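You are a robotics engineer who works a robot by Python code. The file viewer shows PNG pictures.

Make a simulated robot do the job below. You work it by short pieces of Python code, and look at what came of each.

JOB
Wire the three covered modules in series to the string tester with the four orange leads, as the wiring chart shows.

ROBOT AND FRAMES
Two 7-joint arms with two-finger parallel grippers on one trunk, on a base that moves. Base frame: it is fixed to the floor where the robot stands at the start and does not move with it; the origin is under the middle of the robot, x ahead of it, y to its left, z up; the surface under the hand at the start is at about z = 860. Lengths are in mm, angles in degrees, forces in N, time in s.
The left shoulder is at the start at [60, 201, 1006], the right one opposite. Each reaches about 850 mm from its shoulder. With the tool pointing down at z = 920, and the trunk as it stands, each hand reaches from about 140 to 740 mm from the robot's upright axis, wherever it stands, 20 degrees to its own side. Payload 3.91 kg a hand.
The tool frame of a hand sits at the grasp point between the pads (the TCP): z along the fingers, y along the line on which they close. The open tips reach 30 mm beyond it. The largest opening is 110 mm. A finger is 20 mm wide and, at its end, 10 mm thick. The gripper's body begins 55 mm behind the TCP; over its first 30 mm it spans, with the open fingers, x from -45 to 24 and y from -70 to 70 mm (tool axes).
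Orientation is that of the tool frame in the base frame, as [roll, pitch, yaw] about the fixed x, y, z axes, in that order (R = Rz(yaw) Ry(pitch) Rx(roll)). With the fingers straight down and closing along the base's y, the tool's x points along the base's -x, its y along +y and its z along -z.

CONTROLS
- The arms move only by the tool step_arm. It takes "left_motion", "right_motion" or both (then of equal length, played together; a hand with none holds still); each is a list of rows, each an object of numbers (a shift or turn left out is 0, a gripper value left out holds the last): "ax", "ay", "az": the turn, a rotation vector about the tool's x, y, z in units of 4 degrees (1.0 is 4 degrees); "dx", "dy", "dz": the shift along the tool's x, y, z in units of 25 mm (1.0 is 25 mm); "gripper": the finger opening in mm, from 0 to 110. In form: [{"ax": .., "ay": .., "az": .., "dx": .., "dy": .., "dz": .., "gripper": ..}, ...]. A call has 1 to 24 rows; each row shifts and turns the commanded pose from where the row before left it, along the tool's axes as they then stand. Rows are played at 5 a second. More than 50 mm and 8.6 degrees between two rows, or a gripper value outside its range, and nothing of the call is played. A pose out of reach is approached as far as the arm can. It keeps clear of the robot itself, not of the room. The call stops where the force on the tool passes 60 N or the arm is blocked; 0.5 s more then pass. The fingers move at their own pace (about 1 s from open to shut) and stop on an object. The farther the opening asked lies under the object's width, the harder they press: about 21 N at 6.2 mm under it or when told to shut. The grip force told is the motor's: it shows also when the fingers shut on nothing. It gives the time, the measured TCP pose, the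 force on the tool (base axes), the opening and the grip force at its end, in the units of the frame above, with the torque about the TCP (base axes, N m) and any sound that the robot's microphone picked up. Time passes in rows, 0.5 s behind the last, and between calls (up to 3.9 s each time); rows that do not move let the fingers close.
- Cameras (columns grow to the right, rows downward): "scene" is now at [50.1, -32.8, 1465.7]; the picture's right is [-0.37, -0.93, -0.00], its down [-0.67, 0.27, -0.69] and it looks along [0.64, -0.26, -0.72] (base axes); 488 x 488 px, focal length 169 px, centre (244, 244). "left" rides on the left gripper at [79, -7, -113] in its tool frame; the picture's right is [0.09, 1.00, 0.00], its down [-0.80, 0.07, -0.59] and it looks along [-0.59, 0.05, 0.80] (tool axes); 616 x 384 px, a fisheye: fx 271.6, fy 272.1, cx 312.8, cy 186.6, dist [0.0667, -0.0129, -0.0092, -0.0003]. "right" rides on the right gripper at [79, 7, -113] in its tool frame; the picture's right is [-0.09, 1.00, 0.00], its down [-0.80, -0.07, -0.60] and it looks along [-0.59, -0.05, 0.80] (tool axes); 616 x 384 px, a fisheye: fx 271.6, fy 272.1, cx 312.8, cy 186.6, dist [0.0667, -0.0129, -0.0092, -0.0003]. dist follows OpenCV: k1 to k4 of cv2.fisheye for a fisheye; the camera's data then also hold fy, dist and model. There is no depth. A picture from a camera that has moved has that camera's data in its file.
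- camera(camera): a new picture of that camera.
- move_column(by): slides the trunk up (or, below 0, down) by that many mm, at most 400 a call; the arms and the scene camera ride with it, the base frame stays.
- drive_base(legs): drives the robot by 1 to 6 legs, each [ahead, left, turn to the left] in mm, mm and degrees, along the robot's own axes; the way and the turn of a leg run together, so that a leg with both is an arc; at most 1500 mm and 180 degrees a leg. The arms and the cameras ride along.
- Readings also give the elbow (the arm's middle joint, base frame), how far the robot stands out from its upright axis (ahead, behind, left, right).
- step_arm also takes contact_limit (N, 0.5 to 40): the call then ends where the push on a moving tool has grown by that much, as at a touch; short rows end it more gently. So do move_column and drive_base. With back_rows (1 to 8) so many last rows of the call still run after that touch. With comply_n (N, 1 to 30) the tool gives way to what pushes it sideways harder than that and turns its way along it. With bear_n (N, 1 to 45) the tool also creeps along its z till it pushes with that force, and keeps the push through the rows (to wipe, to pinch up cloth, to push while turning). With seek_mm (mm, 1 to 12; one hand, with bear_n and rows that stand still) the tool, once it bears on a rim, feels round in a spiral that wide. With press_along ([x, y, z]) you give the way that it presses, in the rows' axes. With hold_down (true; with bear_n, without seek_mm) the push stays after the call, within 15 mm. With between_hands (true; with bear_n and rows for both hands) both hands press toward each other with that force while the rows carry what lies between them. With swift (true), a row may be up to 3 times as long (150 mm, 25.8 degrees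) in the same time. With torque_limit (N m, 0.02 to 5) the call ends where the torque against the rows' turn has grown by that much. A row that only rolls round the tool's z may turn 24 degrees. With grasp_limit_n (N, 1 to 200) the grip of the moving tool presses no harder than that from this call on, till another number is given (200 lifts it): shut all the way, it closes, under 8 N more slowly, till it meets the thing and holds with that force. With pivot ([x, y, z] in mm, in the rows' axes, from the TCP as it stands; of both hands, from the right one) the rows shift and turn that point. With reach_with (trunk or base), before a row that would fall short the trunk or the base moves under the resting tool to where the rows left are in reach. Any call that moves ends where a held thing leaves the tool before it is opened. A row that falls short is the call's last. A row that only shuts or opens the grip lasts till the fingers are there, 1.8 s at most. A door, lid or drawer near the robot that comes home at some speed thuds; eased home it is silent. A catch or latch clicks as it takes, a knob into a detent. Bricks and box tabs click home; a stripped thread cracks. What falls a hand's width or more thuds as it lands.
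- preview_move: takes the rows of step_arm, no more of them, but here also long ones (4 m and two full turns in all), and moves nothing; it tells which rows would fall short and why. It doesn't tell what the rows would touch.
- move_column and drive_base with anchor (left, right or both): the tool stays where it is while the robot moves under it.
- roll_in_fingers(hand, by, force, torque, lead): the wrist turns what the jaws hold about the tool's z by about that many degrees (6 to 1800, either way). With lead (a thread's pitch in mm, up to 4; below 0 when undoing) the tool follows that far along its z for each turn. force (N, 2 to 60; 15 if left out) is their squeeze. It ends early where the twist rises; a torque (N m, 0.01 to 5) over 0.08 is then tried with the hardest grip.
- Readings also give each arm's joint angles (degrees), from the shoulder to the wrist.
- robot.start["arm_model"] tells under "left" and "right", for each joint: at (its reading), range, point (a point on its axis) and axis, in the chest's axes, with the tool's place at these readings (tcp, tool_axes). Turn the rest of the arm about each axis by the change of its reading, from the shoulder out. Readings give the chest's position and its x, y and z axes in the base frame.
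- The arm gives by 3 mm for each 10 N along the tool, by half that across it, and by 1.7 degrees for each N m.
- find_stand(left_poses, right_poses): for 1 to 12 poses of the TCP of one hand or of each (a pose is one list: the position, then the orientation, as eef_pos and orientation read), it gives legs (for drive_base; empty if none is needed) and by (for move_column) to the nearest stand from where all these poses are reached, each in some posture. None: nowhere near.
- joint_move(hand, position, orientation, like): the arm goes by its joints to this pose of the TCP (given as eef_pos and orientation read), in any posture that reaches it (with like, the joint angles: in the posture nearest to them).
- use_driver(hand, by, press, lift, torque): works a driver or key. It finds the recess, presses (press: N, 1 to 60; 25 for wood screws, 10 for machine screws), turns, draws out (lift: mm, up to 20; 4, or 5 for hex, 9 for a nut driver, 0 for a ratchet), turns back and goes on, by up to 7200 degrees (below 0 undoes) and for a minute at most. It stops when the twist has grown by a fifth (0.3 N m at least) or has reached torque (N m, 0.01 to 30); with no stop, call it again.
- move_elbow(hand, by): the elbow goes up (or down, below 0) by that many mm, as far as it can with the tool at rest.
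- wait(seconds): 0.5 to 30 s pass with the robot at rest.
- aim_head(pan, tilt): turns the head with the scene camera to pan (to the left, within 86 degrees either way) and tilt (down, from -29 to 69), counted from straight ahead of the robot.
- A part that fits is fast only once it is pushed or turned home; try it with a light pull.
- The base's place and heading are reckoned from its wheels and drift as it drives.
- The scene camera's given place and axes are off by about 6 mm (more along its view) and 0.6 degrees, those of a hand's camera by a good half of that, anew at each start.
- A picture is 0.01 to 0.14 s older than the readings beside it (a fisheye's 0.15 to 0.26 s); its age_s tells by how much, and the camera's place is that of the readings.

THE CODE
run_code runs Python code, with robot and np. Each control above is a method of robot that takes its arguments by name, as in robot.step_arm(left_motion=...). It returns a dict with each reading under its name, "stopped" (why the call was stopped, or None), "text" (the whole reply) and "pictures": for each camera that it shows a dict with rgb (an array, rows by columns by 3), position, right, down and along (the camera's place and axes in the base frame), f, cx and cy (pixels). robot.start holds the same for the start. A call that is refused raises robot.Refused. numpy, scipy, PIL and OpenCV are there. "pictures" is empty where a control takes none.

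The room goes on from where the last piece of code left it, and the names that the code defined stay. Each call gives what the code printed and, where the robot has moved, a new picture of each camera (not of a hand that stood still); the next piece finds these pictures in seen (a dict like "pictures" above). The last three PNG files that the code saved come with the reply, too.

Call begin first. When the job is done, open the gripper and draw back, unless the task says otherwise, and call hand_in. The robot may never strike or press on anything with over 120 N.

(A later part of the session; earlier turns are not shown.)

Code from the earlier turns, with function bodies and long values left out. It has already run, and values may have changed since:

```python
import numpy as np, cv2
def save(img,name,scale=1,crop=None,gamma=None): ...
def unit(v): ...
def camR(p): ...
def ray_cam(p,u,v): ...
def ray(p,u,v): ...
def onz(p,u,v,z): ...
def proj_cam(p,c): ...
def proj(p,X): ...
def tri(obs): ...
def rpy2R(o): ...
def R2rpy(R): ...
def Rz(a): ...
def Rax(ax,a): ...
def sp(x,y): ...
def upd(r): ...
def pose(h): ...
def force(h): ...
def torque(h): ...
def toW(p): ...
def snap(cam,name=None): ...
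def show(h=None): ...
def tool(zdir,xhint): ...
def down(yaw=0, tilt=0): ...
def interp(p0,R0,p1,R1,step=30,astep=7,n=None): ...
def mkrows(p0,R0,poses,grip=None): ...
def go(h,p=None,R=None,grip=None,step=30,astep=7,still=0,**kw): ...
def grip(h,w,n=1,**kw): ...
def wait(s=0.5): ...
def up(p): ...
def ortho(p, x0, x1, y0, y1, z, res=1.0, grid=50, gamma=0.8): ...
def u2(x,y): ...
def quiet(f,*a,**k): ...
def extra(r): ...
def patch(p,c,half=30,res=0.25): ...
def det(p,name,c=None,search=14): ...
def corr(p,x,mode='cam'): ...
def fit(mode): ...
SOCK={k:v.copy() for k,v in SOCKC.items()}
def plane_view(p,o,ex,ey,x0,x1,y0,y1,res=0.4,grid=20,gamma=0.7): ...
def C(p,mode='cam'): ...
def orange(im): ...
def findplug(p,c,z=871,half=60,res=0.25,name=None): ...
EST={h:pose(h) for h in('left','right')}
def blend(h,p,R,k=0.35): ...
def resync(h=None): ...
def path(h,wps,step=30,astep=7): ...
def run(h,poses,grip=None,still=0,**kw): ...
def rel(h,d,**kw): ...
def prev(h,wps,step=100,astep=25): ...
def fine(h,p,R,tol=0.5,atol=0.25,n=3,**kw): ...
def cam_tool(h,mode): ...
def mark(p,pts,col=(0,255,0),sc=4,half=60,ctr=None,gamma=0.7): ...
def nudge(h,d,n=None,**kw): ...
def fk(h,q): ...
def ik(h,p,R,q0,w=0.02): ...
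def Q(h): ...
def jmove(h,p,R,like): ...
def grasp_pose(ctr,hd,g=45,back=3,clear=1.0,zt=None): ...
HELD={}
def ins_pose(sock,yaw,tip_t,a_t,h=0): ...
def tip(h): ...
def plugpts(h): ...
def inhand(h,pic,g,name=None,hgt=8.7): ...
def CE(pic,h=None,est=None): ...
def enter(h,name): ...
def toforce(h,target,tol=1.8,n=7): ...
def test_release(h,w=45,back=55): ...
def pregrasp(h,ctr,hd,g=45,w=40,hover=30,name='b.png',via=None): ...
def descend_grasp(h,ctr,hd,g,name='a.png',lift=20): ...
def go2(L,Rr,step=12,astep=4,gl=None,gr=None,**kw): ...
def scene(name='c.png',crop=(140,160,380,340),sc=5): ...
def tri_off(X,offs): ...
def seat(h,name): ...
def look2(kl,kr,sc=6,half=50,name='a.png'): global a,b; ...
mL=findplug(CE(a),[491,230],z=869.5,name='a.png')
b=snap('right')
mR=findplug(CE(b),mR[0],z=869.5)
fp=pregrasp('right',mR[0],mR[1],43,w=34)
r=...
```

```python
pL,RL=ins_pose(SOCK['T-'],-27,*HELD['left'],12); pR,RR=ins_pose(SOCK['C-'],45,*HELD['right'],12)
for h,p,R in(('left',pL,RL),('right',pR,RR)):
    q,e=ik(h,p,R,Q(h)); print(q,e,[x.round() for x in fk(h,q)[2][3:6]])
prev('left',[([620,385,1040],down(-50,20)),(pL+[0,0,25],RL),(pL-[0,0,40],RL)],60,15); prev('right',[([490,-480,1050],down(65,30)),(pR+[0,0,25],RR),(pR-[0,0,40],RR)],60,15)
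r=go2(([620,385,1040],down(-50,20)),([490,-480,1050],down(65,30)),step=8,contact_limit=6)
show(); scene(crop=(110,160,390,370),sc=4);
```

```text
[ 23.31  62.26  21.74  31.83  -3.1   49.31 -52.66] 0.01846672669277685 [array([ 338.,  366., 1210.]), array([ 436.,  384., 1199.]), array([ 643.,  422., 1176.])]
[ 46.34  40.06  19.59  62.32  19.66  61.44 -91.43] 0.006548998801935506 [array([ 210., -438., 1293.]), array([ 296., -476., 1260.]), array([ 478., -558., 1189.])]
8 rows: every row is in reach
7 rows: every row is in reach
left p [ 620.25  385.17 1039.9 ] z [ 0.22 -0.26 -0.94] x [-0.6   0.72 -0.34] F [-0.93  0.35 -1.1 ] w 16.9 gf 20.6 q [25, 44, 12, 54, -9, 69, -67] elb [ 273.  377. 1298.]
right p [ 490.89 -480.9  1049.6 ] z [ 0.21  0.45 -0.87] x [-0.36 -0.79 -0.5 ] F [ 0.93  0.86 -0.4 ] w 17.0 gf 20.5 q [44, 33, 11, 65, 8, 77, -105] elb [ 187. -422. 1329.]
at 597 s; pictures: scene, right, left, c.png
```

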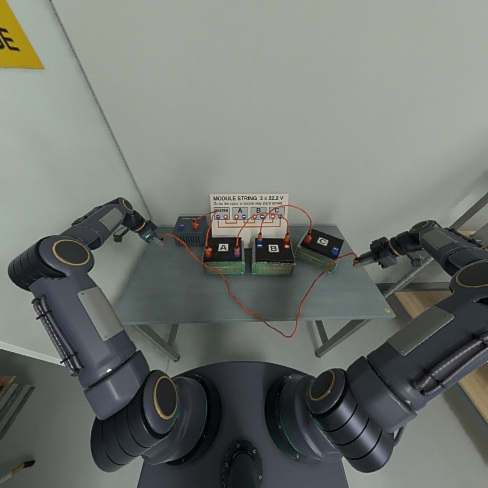

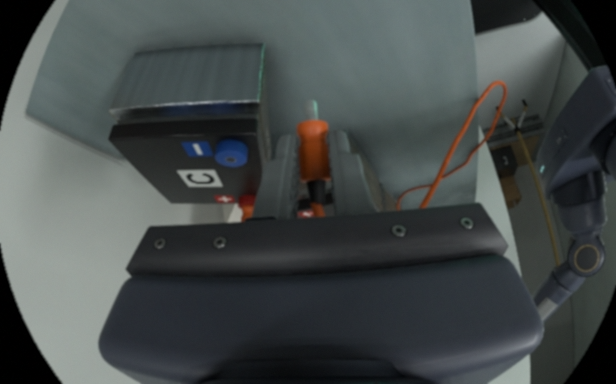

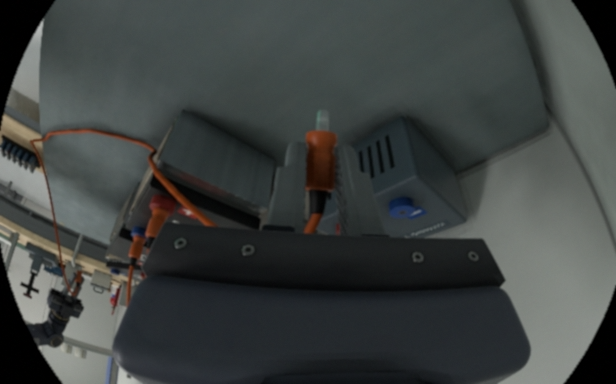

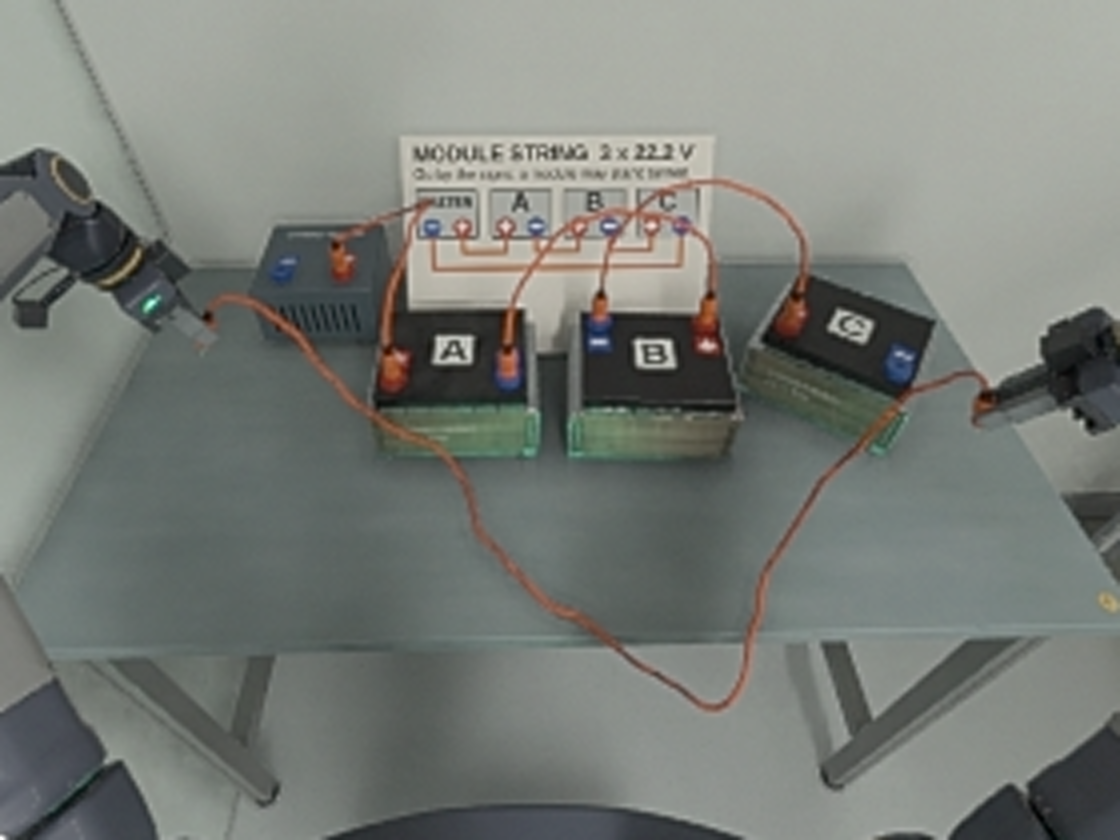

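```python
r=go2((pL+[0,0,25],RL),(pR+[0,0,25],RR),step=8,contact_limit=6)
if not r['stopped']:
    for i in range(3): go2((pL,RL),(pR,RR),step=6)
wait(); show()
def look1(pairs,sc=8,half=37,name='a.png'):
    ims=[]
    for h,k in pairs:
        x=snap(h); d=det(CE(x),k); print(h,d and(round(d[1],2),d[3]-SOCK[k]),'tip',plugpts(h)[0]-SOCK[k])
        ims.append(mark(CE(x),plugpts(h)[:2]+[SOCK[k]],sc=sc,half=half))
    save(np.hstack(ims),name)
look1([('left','T-'),('right','C-')]); scene(crop=(110,160,390,370),sc=4);
```

```text
>> stopped in row 21 (left hand): the force on the tool changed by as much as was asked; the commanded pose now lies on the row's line, as far along as the tool got
left p [ 761.69  354.78 1056.1 ] z [ 0.64 -0.33 -0.7 ] x [-0.61  0.33 -0.72] F [-3.95 -3.65 -3.3 ] w 16.9 gf 21.2 q [23, 58, 17, 36, 2, 50, -54] elb [ 324.  364. 1238.]
right p [ 576.31 -454.29 1071.  ] z [ 0.5   0.51 -0.7 ] x [-0.48 -0.51 -0.72] F [-0.21  0.46 -0.3 ] w 17.0 gf 20.3 q [44, 37, 15, 62, 22, 65, -92] elb [ 204. -425. 1310.]
left (0.96, array([ 0.5 , -0.25,  0.  ])) tip [-15.75  -0.06  31.33]
right (0.97, array([-1.25,  1.25,  0.  ])) tip [-10.04  -1.48  33.43]
at 607 s; pictures: scene, right, left, a.png, c.png
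```

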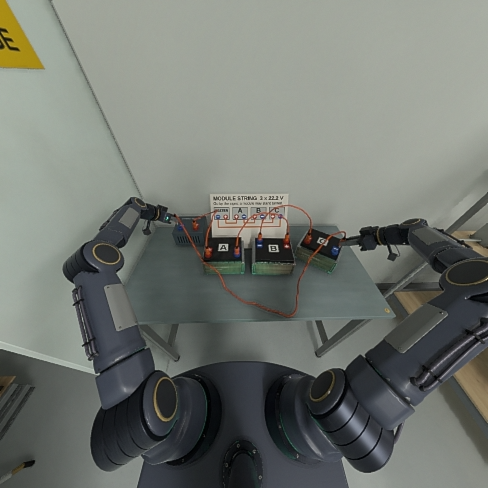

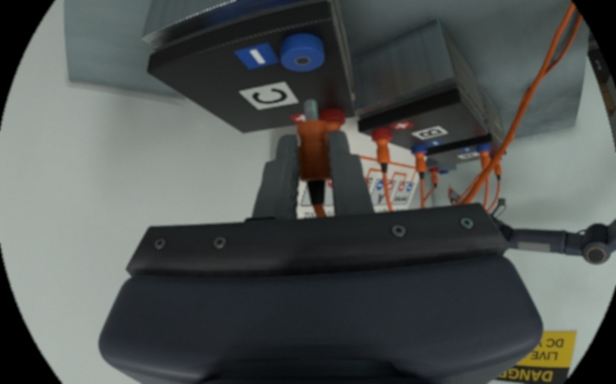

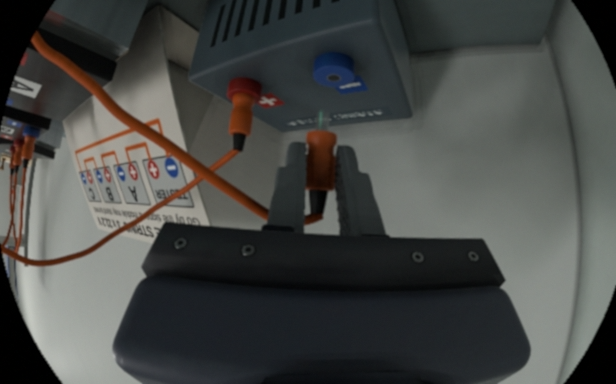

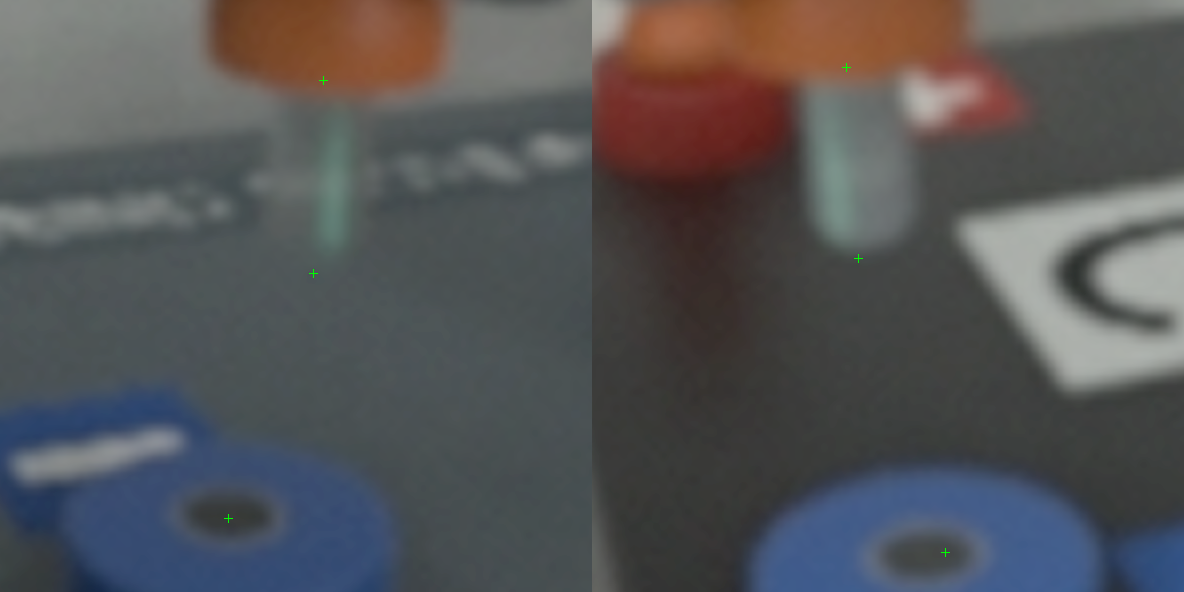

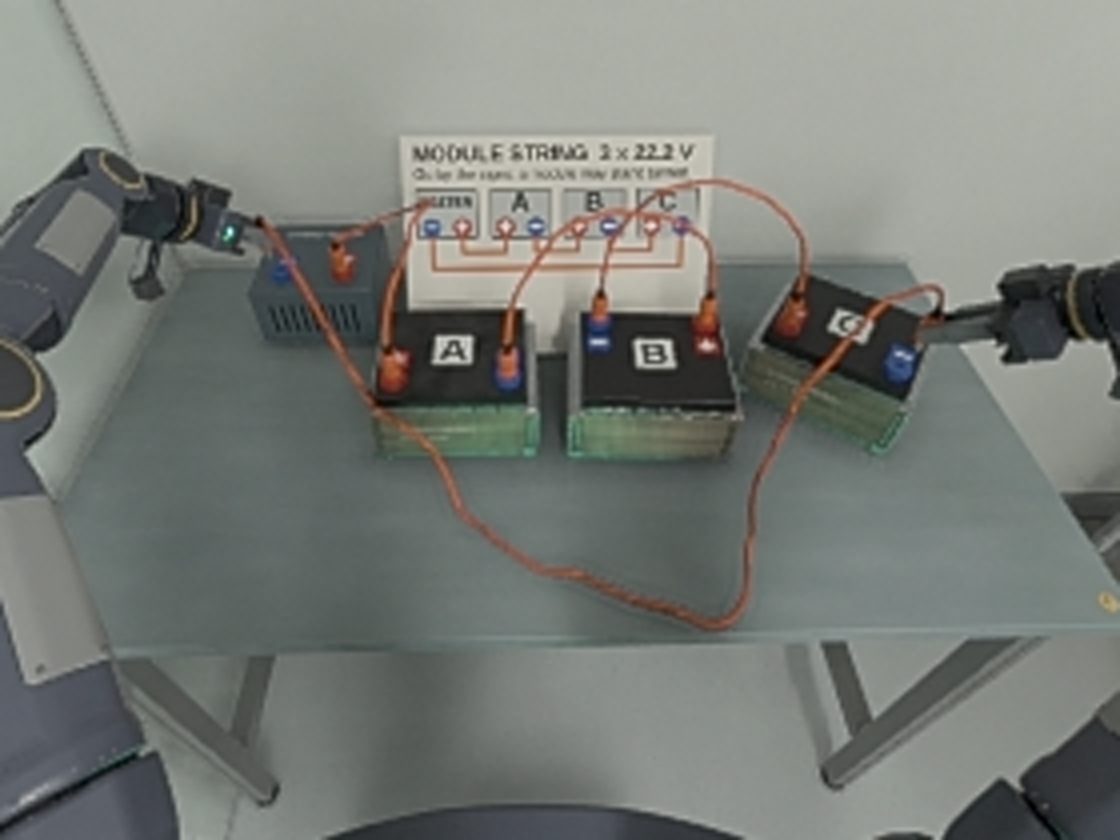

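```python
c0=snap('scene')
r=rel('left',[-35,-12,0],step=5); wait(); show('left')
c=snap('scene'); a=snap('left')
save(np.hstack([c0['rgb'][230:300,175:245],c['rgb'][230:300,175:245]]),'a.png',8,gamma=0.7)
go('left',[640,370,1050],down(-55,25),step=8,contact_limit=4); wait(); show('left')
a=snap('left'); save(up(a),'b.png',4,crop=(360,150,616,384),gamma=0.6); scene(crop=(110,160,390,370),sc=4);
```

```text
left p [ 730.18  345.82 1057.9 ] z [ 0.64 -0.33 -0.7 ] x [-0.61  0.33 -0.72] F [-1.15 -0.85 -0.9 ] w 16.9 gf 21.0 q [25, 49, 18, 53, 3, 42, -54] elb [ 292.  380. 1274.]
left p [ 639.09  371.4  1051.4 ] z [ 0.25 -0.35 -0.91] x [-0.53  0.74 -0.42] F [0.61 0.83 0.1 ] w 16.9 gf 21.1 q [26, 47, 16, 48, -7, 72, -72] elb [ 285.  381. 1285.]
at 615 s; pictures: scene, left, a.png, b.png, c.png
```

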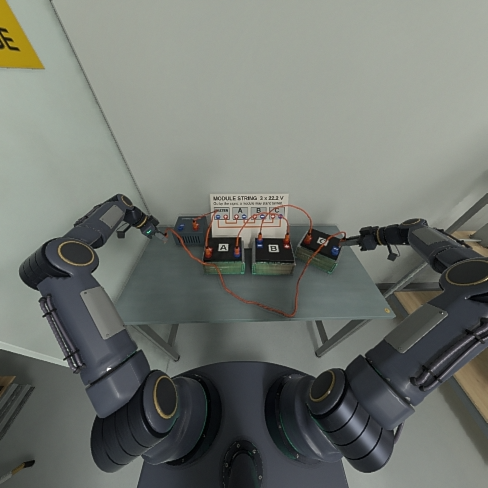

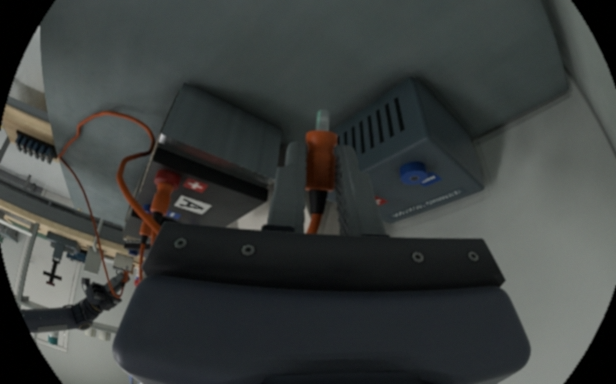

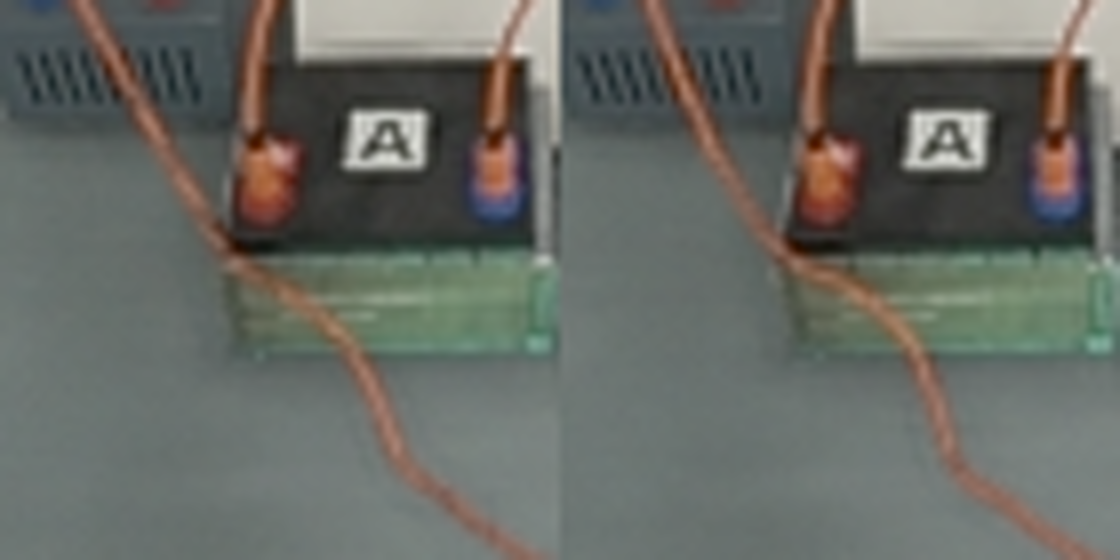

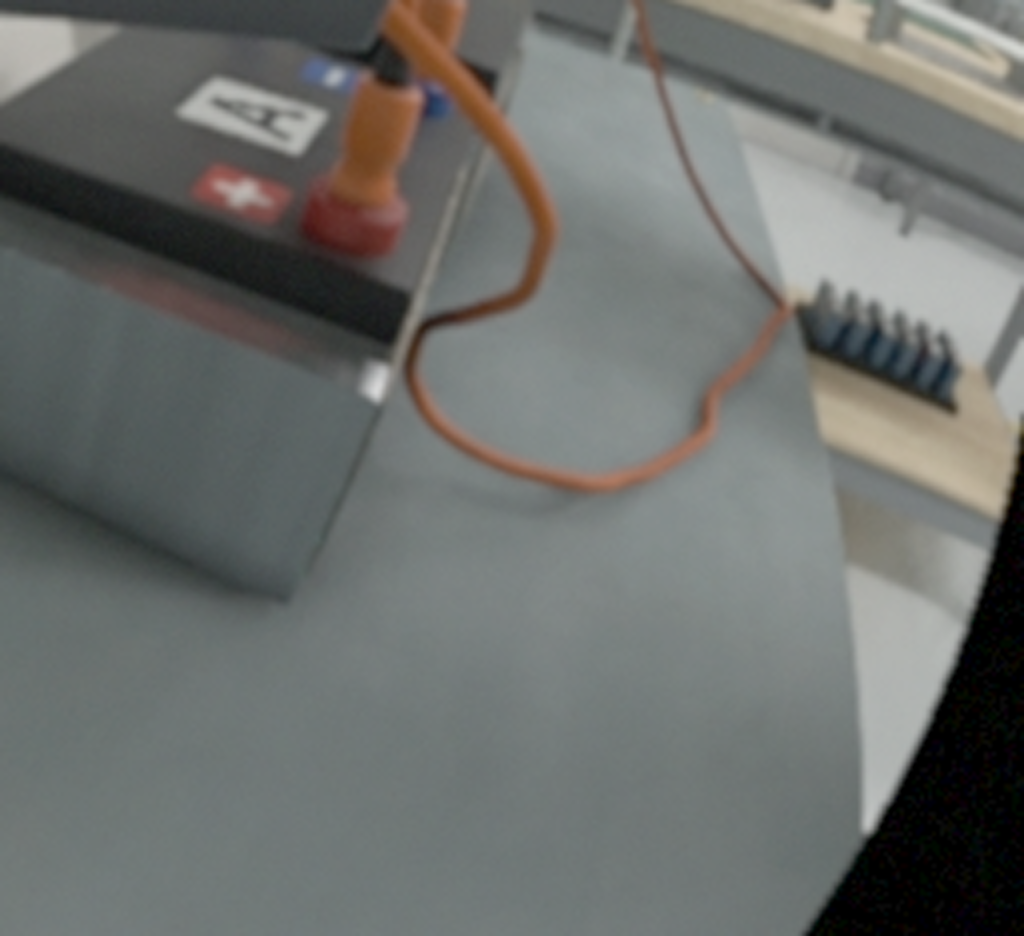

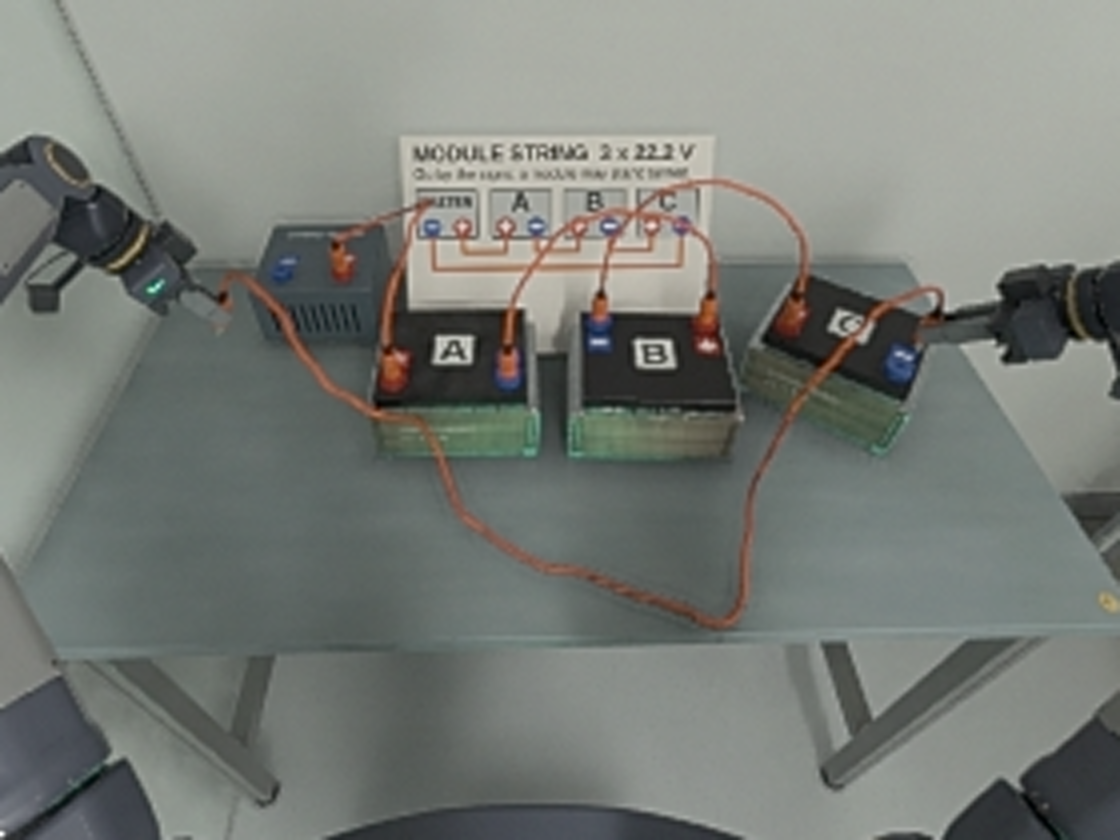

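```python
prev('left',[([520,385,1130],down(-50,35)),([540,390,1230],down(-45,40)),([700,370,1130],RL),(pL,RL)],60,15)
r=go('left',[520,385,1130],down(-50,35),step=8,contact_limit=4)
if not r['stopped']: r=go('left',[540,390,1230],down(-45,40),step=8,contact_limit=4)
wait(); show('left'); scene(crop=(110,140,390,350),sc=4);
```

```text
12 rows: every row is in reach
left p [ 541.47  388.33 1230.7 ] z [ 0.46 -0.46 -0.76] x [-0.54  0.54 -0.65] F [-0.22  0.01 -1.  ] w 16.9 gf 21.0 q [38, 20, 22, 63, 11, 76, -69] elb [ 149.  375. 1380.]
at 626 s; pictures: scene, left, c.png
```

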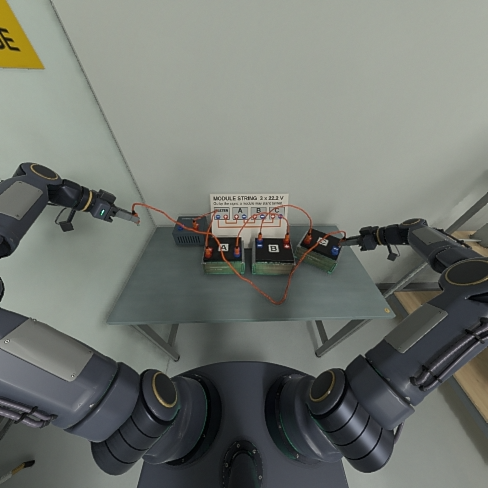

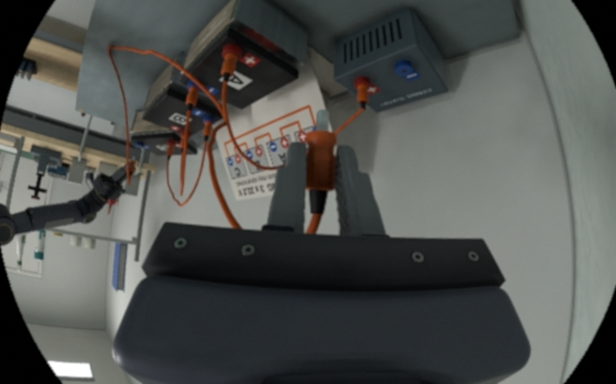

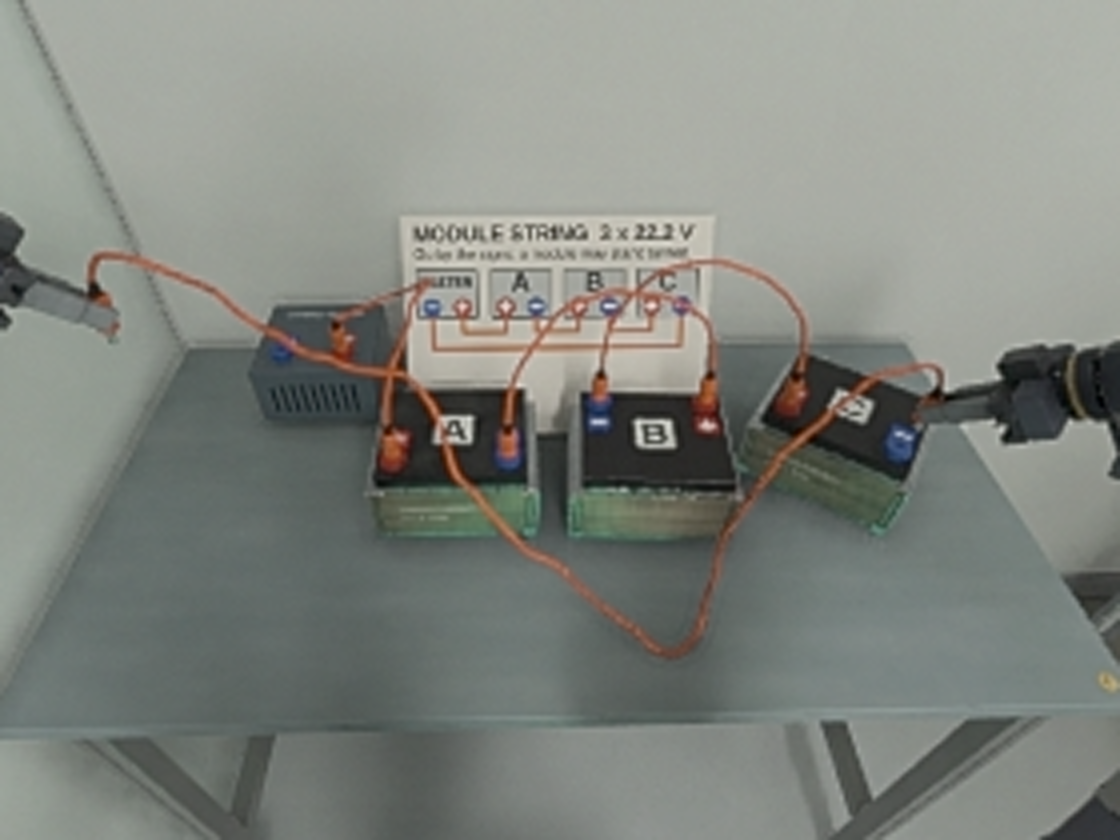

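```python
r=go('left',[680,375,1130],RL,step=8,contact_limit=4)
scene('b.png',crop=(110,140,390,350),sc=4)
if not r['stopped']: r=go('left',pL+[0,0,25],RL,step=6,contact_limit=4)
if not r['stopped']:
    r=go2((pL,RL),(pR,RR),step=4,contact_limit=4)
    for i in range(2): go2((pL,RL),(pR,RR),step=6)
wait(); show(); look1([('left','T-'),('right','C-')]); scene(crop=(110,140,390,350),sc=4);
```

```text
left p [ 775.83  353.59 1036.2 ] z [ 0.65 -0.33 -0.68] x [-0.61  0.31 -0.73] F [-0.27 -1.11 -0.8 ] w 16.9 gf 20.5 q [22, 62, 15, 32, 5, 50, -55] elb [ 338.  359. 1217.]
right p [ 585.43 -453.35 1049.6 ] z [ 0.52  0.51 -0.68] x [-0.48 -0.48 -0.73] F [ 0.35 -0.28 -0.6 ] w 17.0 gf 21.4 q [44, 39, 15, 63, 23, 62, -93] elb [ 213. -430. 1299.]
left (0.97, array([ 1.5, -0.5,  0. ])) tip [-0.44 -0.08 11.85]
right (0.95, array([0., 2., 0.])) tip [ 0.06 -0.08 12.18]
at 643 s; pictures: scene, right, left, b.png, a.png, c.png
```

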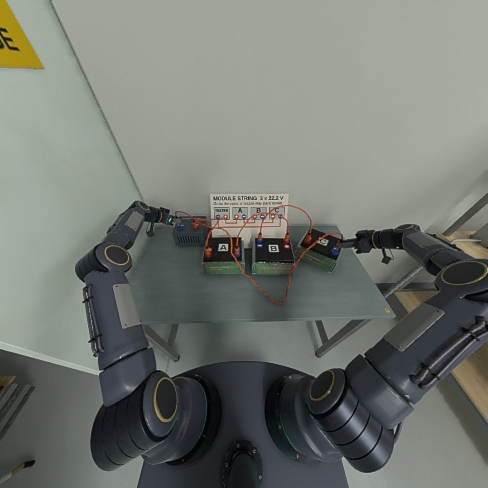

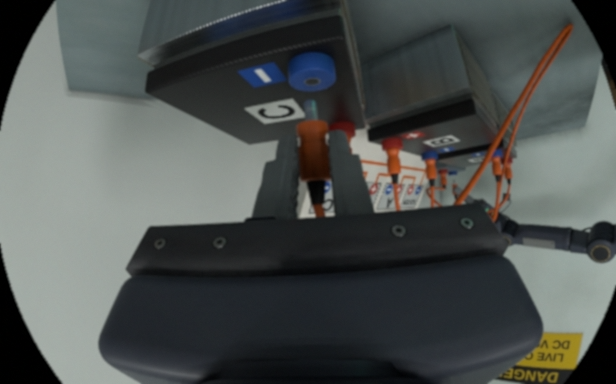

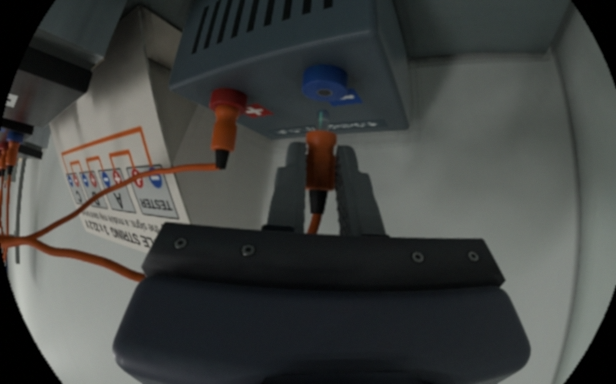

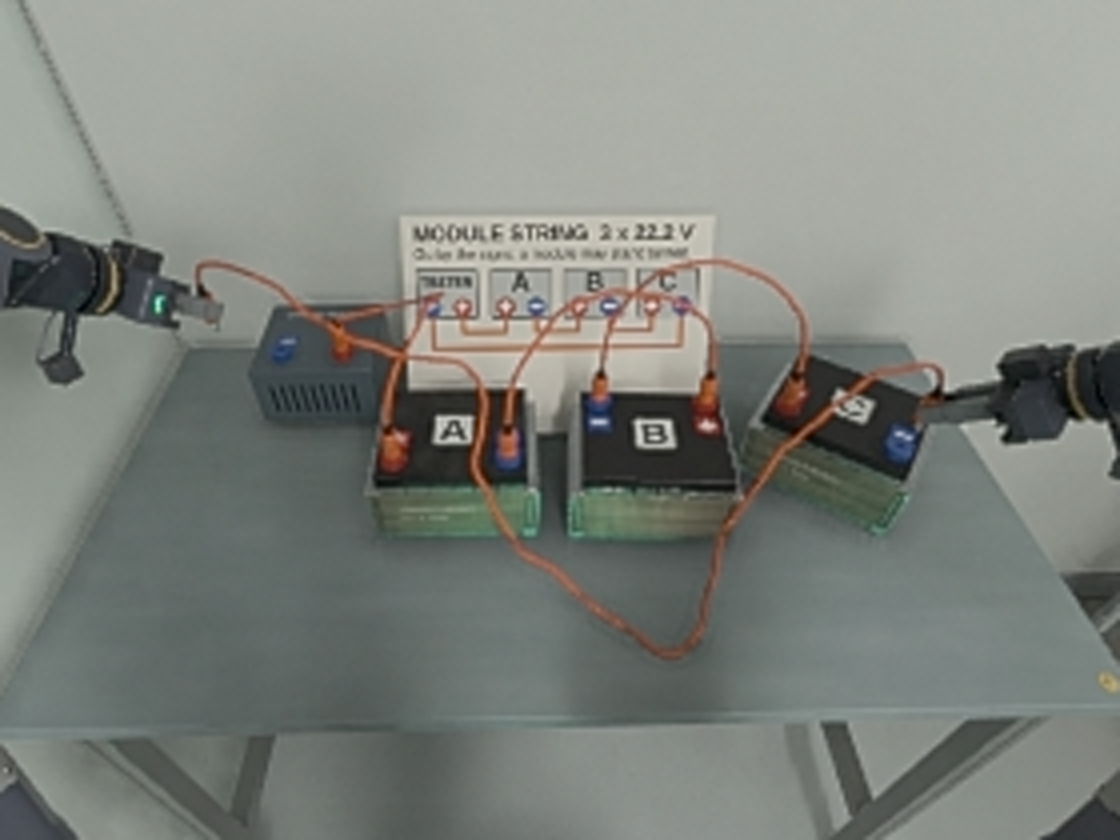

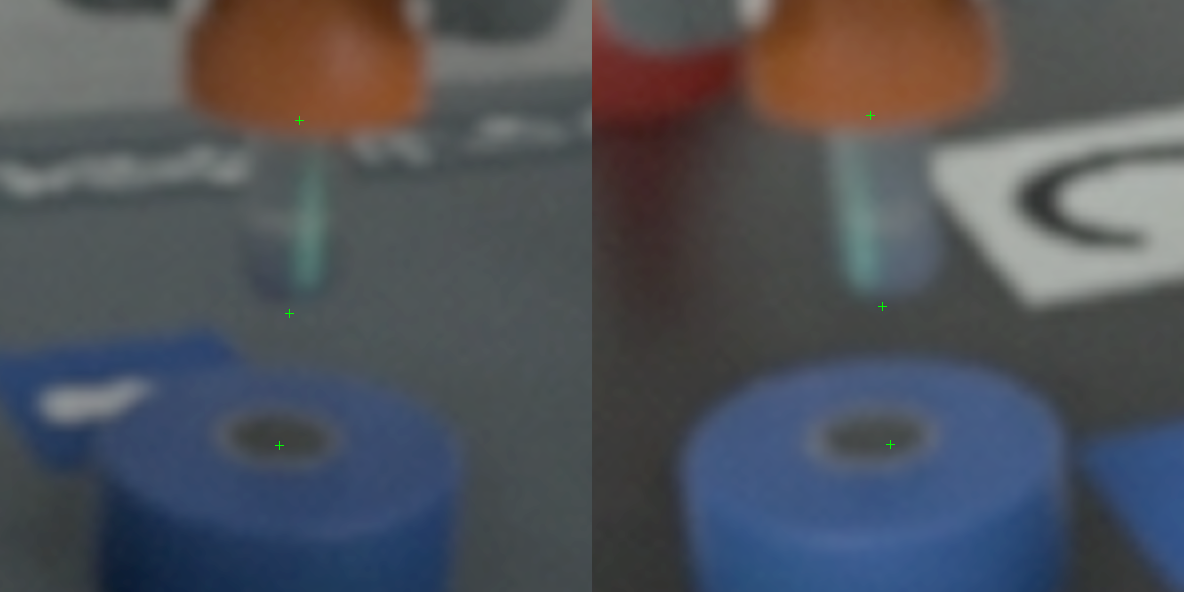

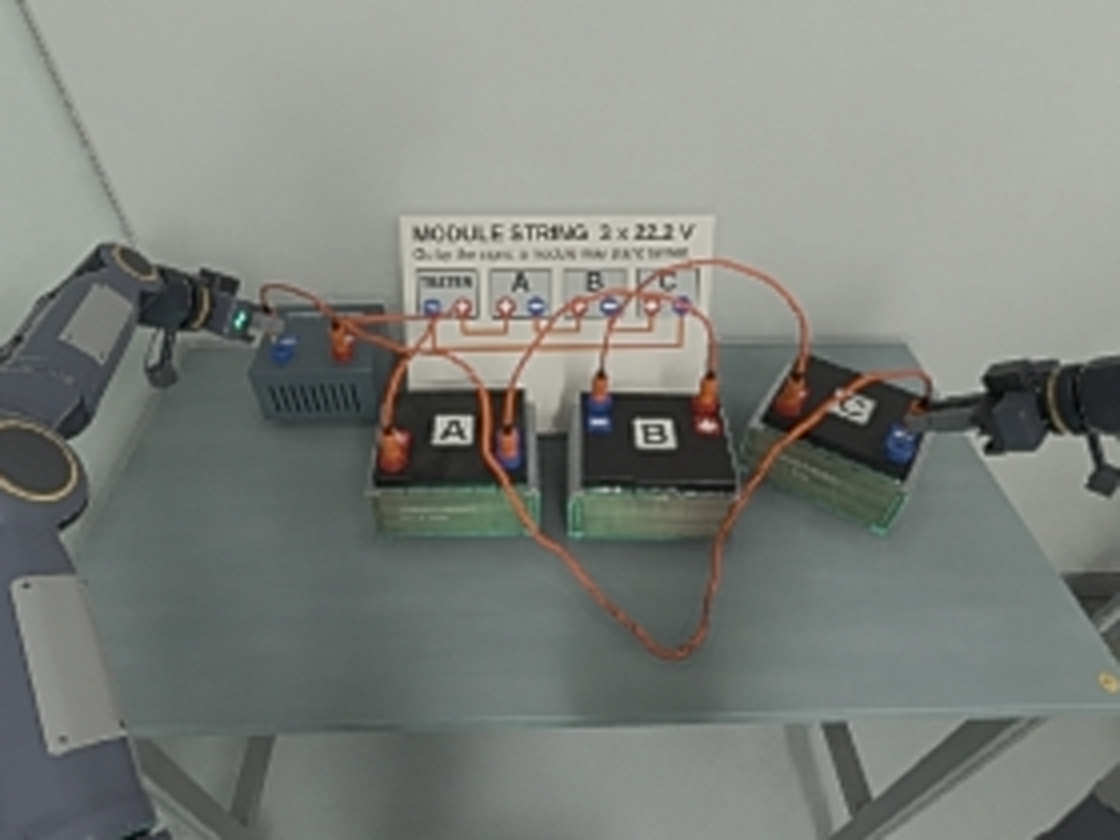

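```python
go2((EST['left'][0]+[1.0,-0.2,-6],None),(EST['right'][0]+[-0.7,2.1,-6],None),step=2)
for h,k in(('left','T-'),('right','C-')):
    z=enter(h,k)
    if z<-4.5:
        print('snap',seat(h,k)); toforce(h,3)
look1([('left','T-'),('right','C-')]); show()
```

```text
>> stopped in row 19 (left hand): the force on the tool changed by as much as was asked; the commanded pose now lies on the row's line, as far along as the tool got
entered [ 1.42  0.   -8.42] [1.73 0.78 0.9 ]
pushed [  2.07   0.2  -13.81] [-3.27 -0.05 14.8 ]
pushed [  2.14   0.25 -15.11] [-4.   -1.59 18.4 ]
  >> heard: snap
pushed [  2.21  -0.61 -18.31] [ 2.08 -0.71 16.6 ]
snap True
F [3.95 1.45 2.9 ] tipz 953.5
  >> stopped in row 13 (right hand): the force on the tool changed by as much as was asked; the commanded pose now lies on the row's line, as far along as the tool got
entered [-0.06 -0.19 -3.02] [-1.98 -0.24 -1.4 ]
left (-0.02, array([-11.25,   3.5 ,   0.  ])) tip [  2.29  -0.48 -18.42]
right (0.71, array([4.25, 2.75, 0.  ])) tip [-0.06 -0.19 -3.02]
left p [ 778.63  353.21 1006.1 ] z [ 0.66 -0.33 -0.68] x [-0.6   0.31 -0.73] F [-0.28  2.07  1.  ] w 16.9 gf 21.3 q [23, 64, 16, 34, 5, 46, -58] elb [ 339.  361. 1205.]
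right p [ 585.34 -453.39 1034.  ] z [ 0.52  0.51 -0.68] x [-0.48 -0.48 -0.73] F [-1.98 -0.24 -1.4 ] w 17.0 gf 21.5 q [45, 40, 16, 64, 23, 60, -94] elb [ 215. -435. 1295.]
STOPPED stopped in row 13 (right hand): the force on the tool changed by as much as was asked; the commanded pose now lies on the row's line, as far along as the tool got
at 664 s; pictures: scene, right, left, a.png
```

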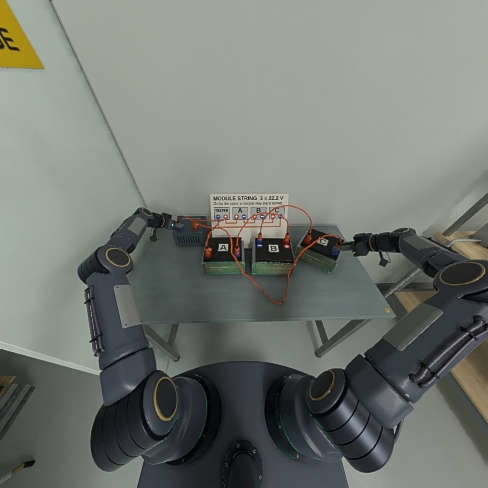

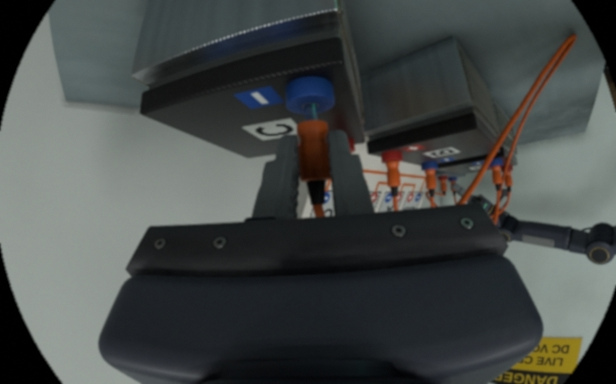

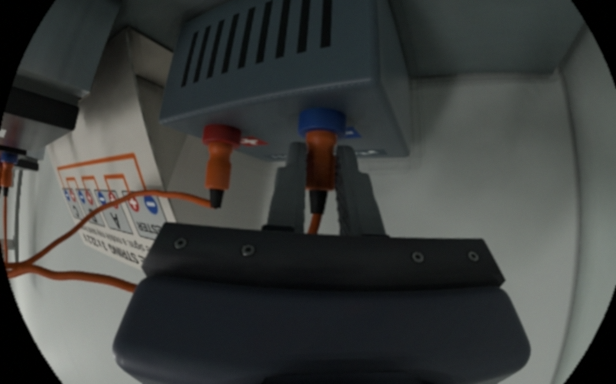

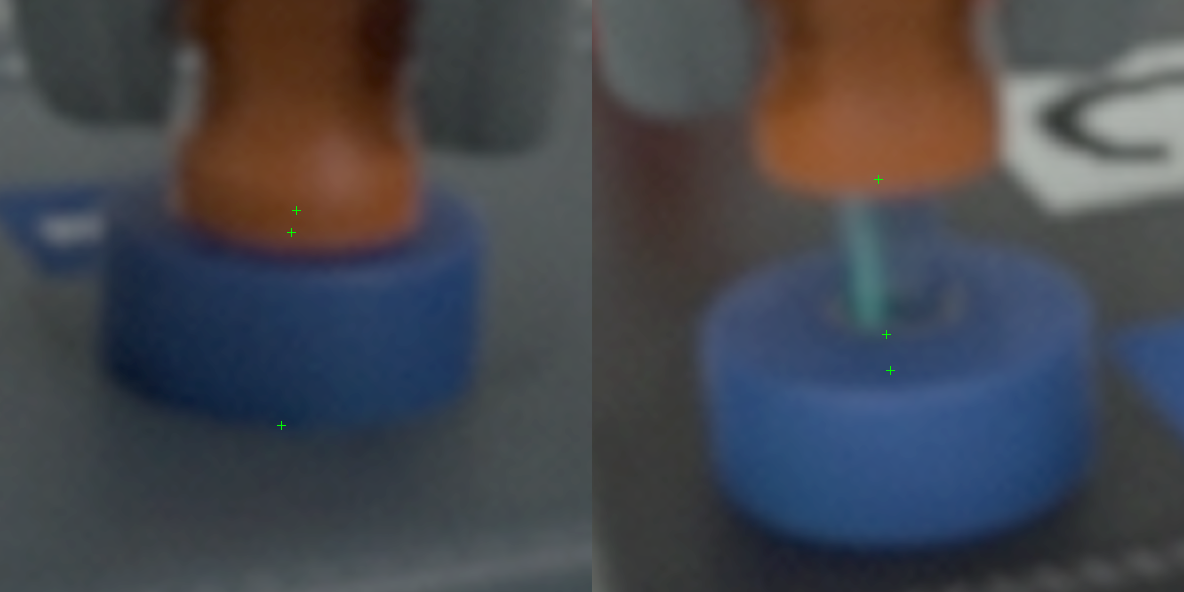

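```python
r=nudge('right',[0,0,-7],n=10,contact_limit=9); wait(); print(tip('right')-SOCK['C-'],force('right'))
look1([('right','C-')])
```

```text
[ 0.44  1.39 -6.99] [-7.23 -0.52  6.8 ]
right (0.67, array([2.5 , 2.75, 0.  ])) tip [ 0.44  1.39 -6.99]
at 667 s; pictures: scene, right, a.png
```

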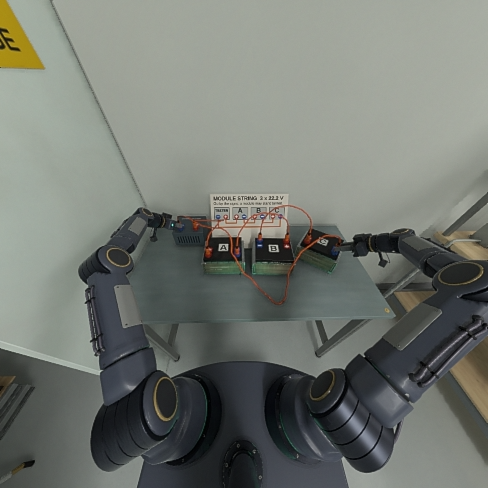

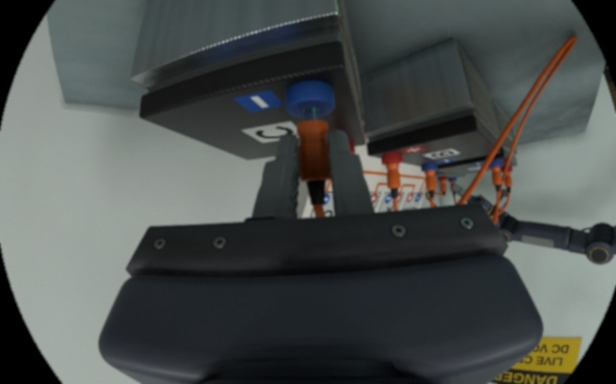

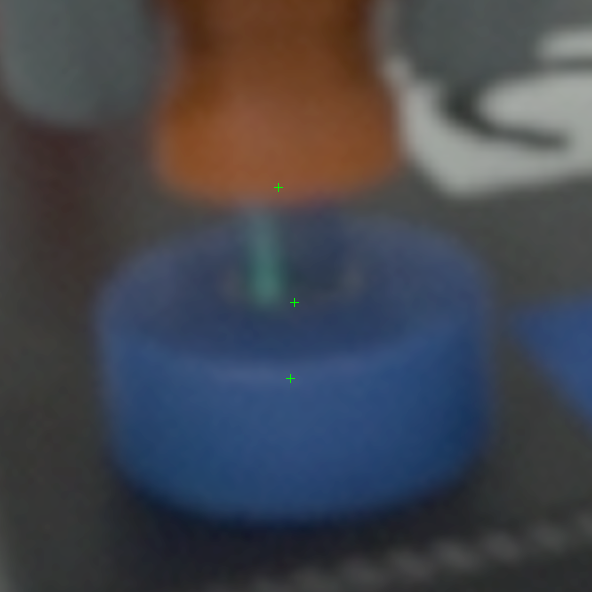

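```python
nudge('right',[-1.3,0,0]); print(force('right'))
print('snap',seat('right','C-')); toforce('right',3)
look1([('left','T-'),('right','C-')])
```

```text
[-2.44 -0.66  5.8 ]
  >> heard: snap
pushed [ -0.67   0.94 -17.41] [-6.48 -0.95 18.8 ]
snap True
F [-3.43  0.31  3.2 ] tipz 966.9
left (-0.01, array([-11. ,   3.5,   0. ])) tip [  2.29  -0.48 -18.42]
right (0.06, array([-7.5, -4.5,  0. ])) tip [ -0.69   0.93 -17.45]
at 675 s; pictures: scene, right, a.png
```

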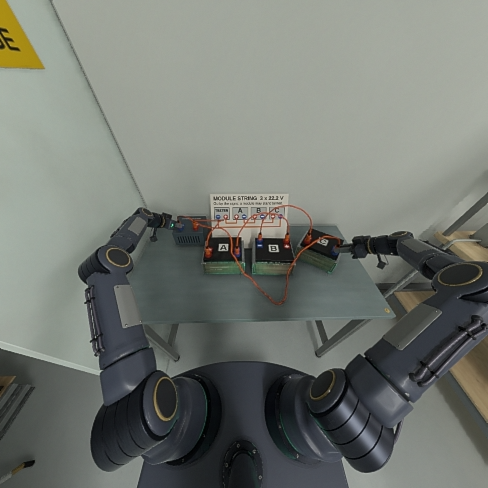

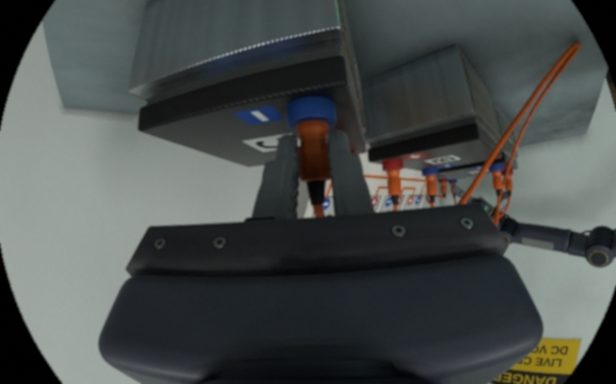

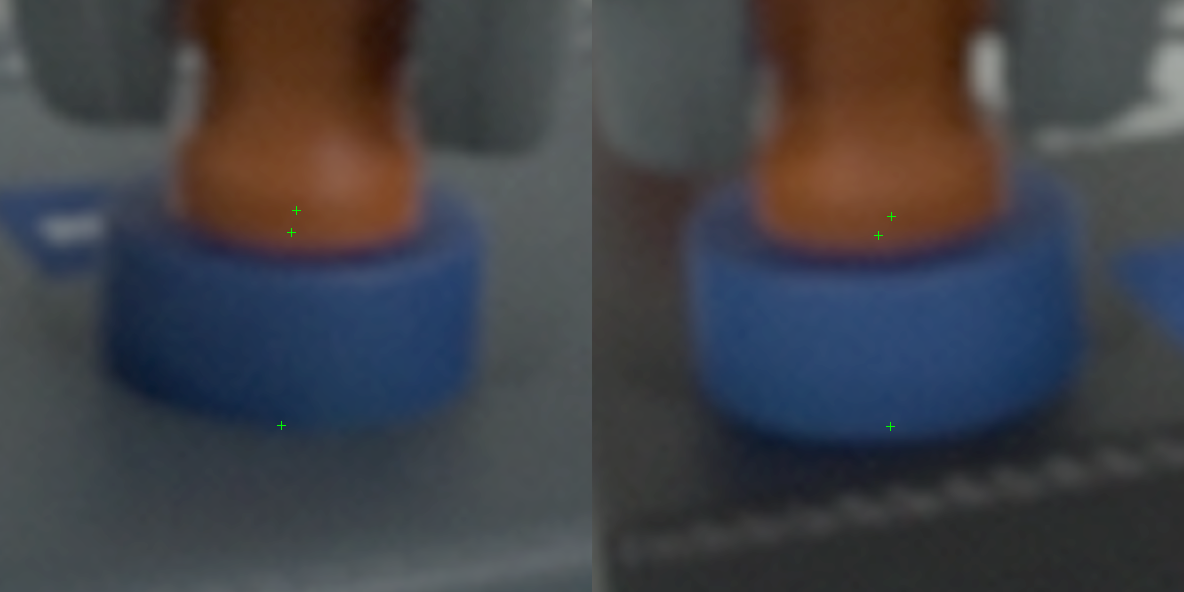

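```python
test_release('left'); test_release('right')
a=snap('left','i11'); b=snap('right','i11r')
save(np.hstack([mark(CE(a),[SOCK['T-'],SOCK['T-']+[0,0,35]],sc=6,half=50),mark(CE(b),[SOCK['C-'],SOCK['C-']+[0,0,35]],sc=6,half=50)]),'a.png')
scene(crop=(110,140,390,350),sc=4);
```

```text
F [ 2.8   0.61 -4.1 ] tipz 953.5
F [-4.19 -0.68 10.4 ] tipz 953.5
F [0.48 0.88 2.8 ] tipz 953.6
left p [ 742.39  372.73 1042.2 ] z [ 0.66 -0.33 -0.68] x [-0.6   0.31 -0.74] F [-0.82 -0.37  0.1 ] w 45.2 gf 0.1 q [27, 54, 17, 46, 6, 44, -59] elb [ 305.  384. 1250.]
F [-0.01 -1.43 -6.  ] tipz 966.9
F [-2.63 -0.97 11.2 ] tipz 967.0
F [ 0.56 -2.93  2.6 ] tipz 966.9
right p [ 555.97 -479.49 1057.6 ] z [ 0.53  0.51 -0.68] x [-0.48 -0.48 -0.73] F [-0.34  0.51 -0.2 ] w 45.1 gf 0.0 q [49, 37, 16, 64, 24, 64, -96] elb [ 191. -438. 1306.]
at 699 s; pictures: scene, right, left, a.png, c.png
```

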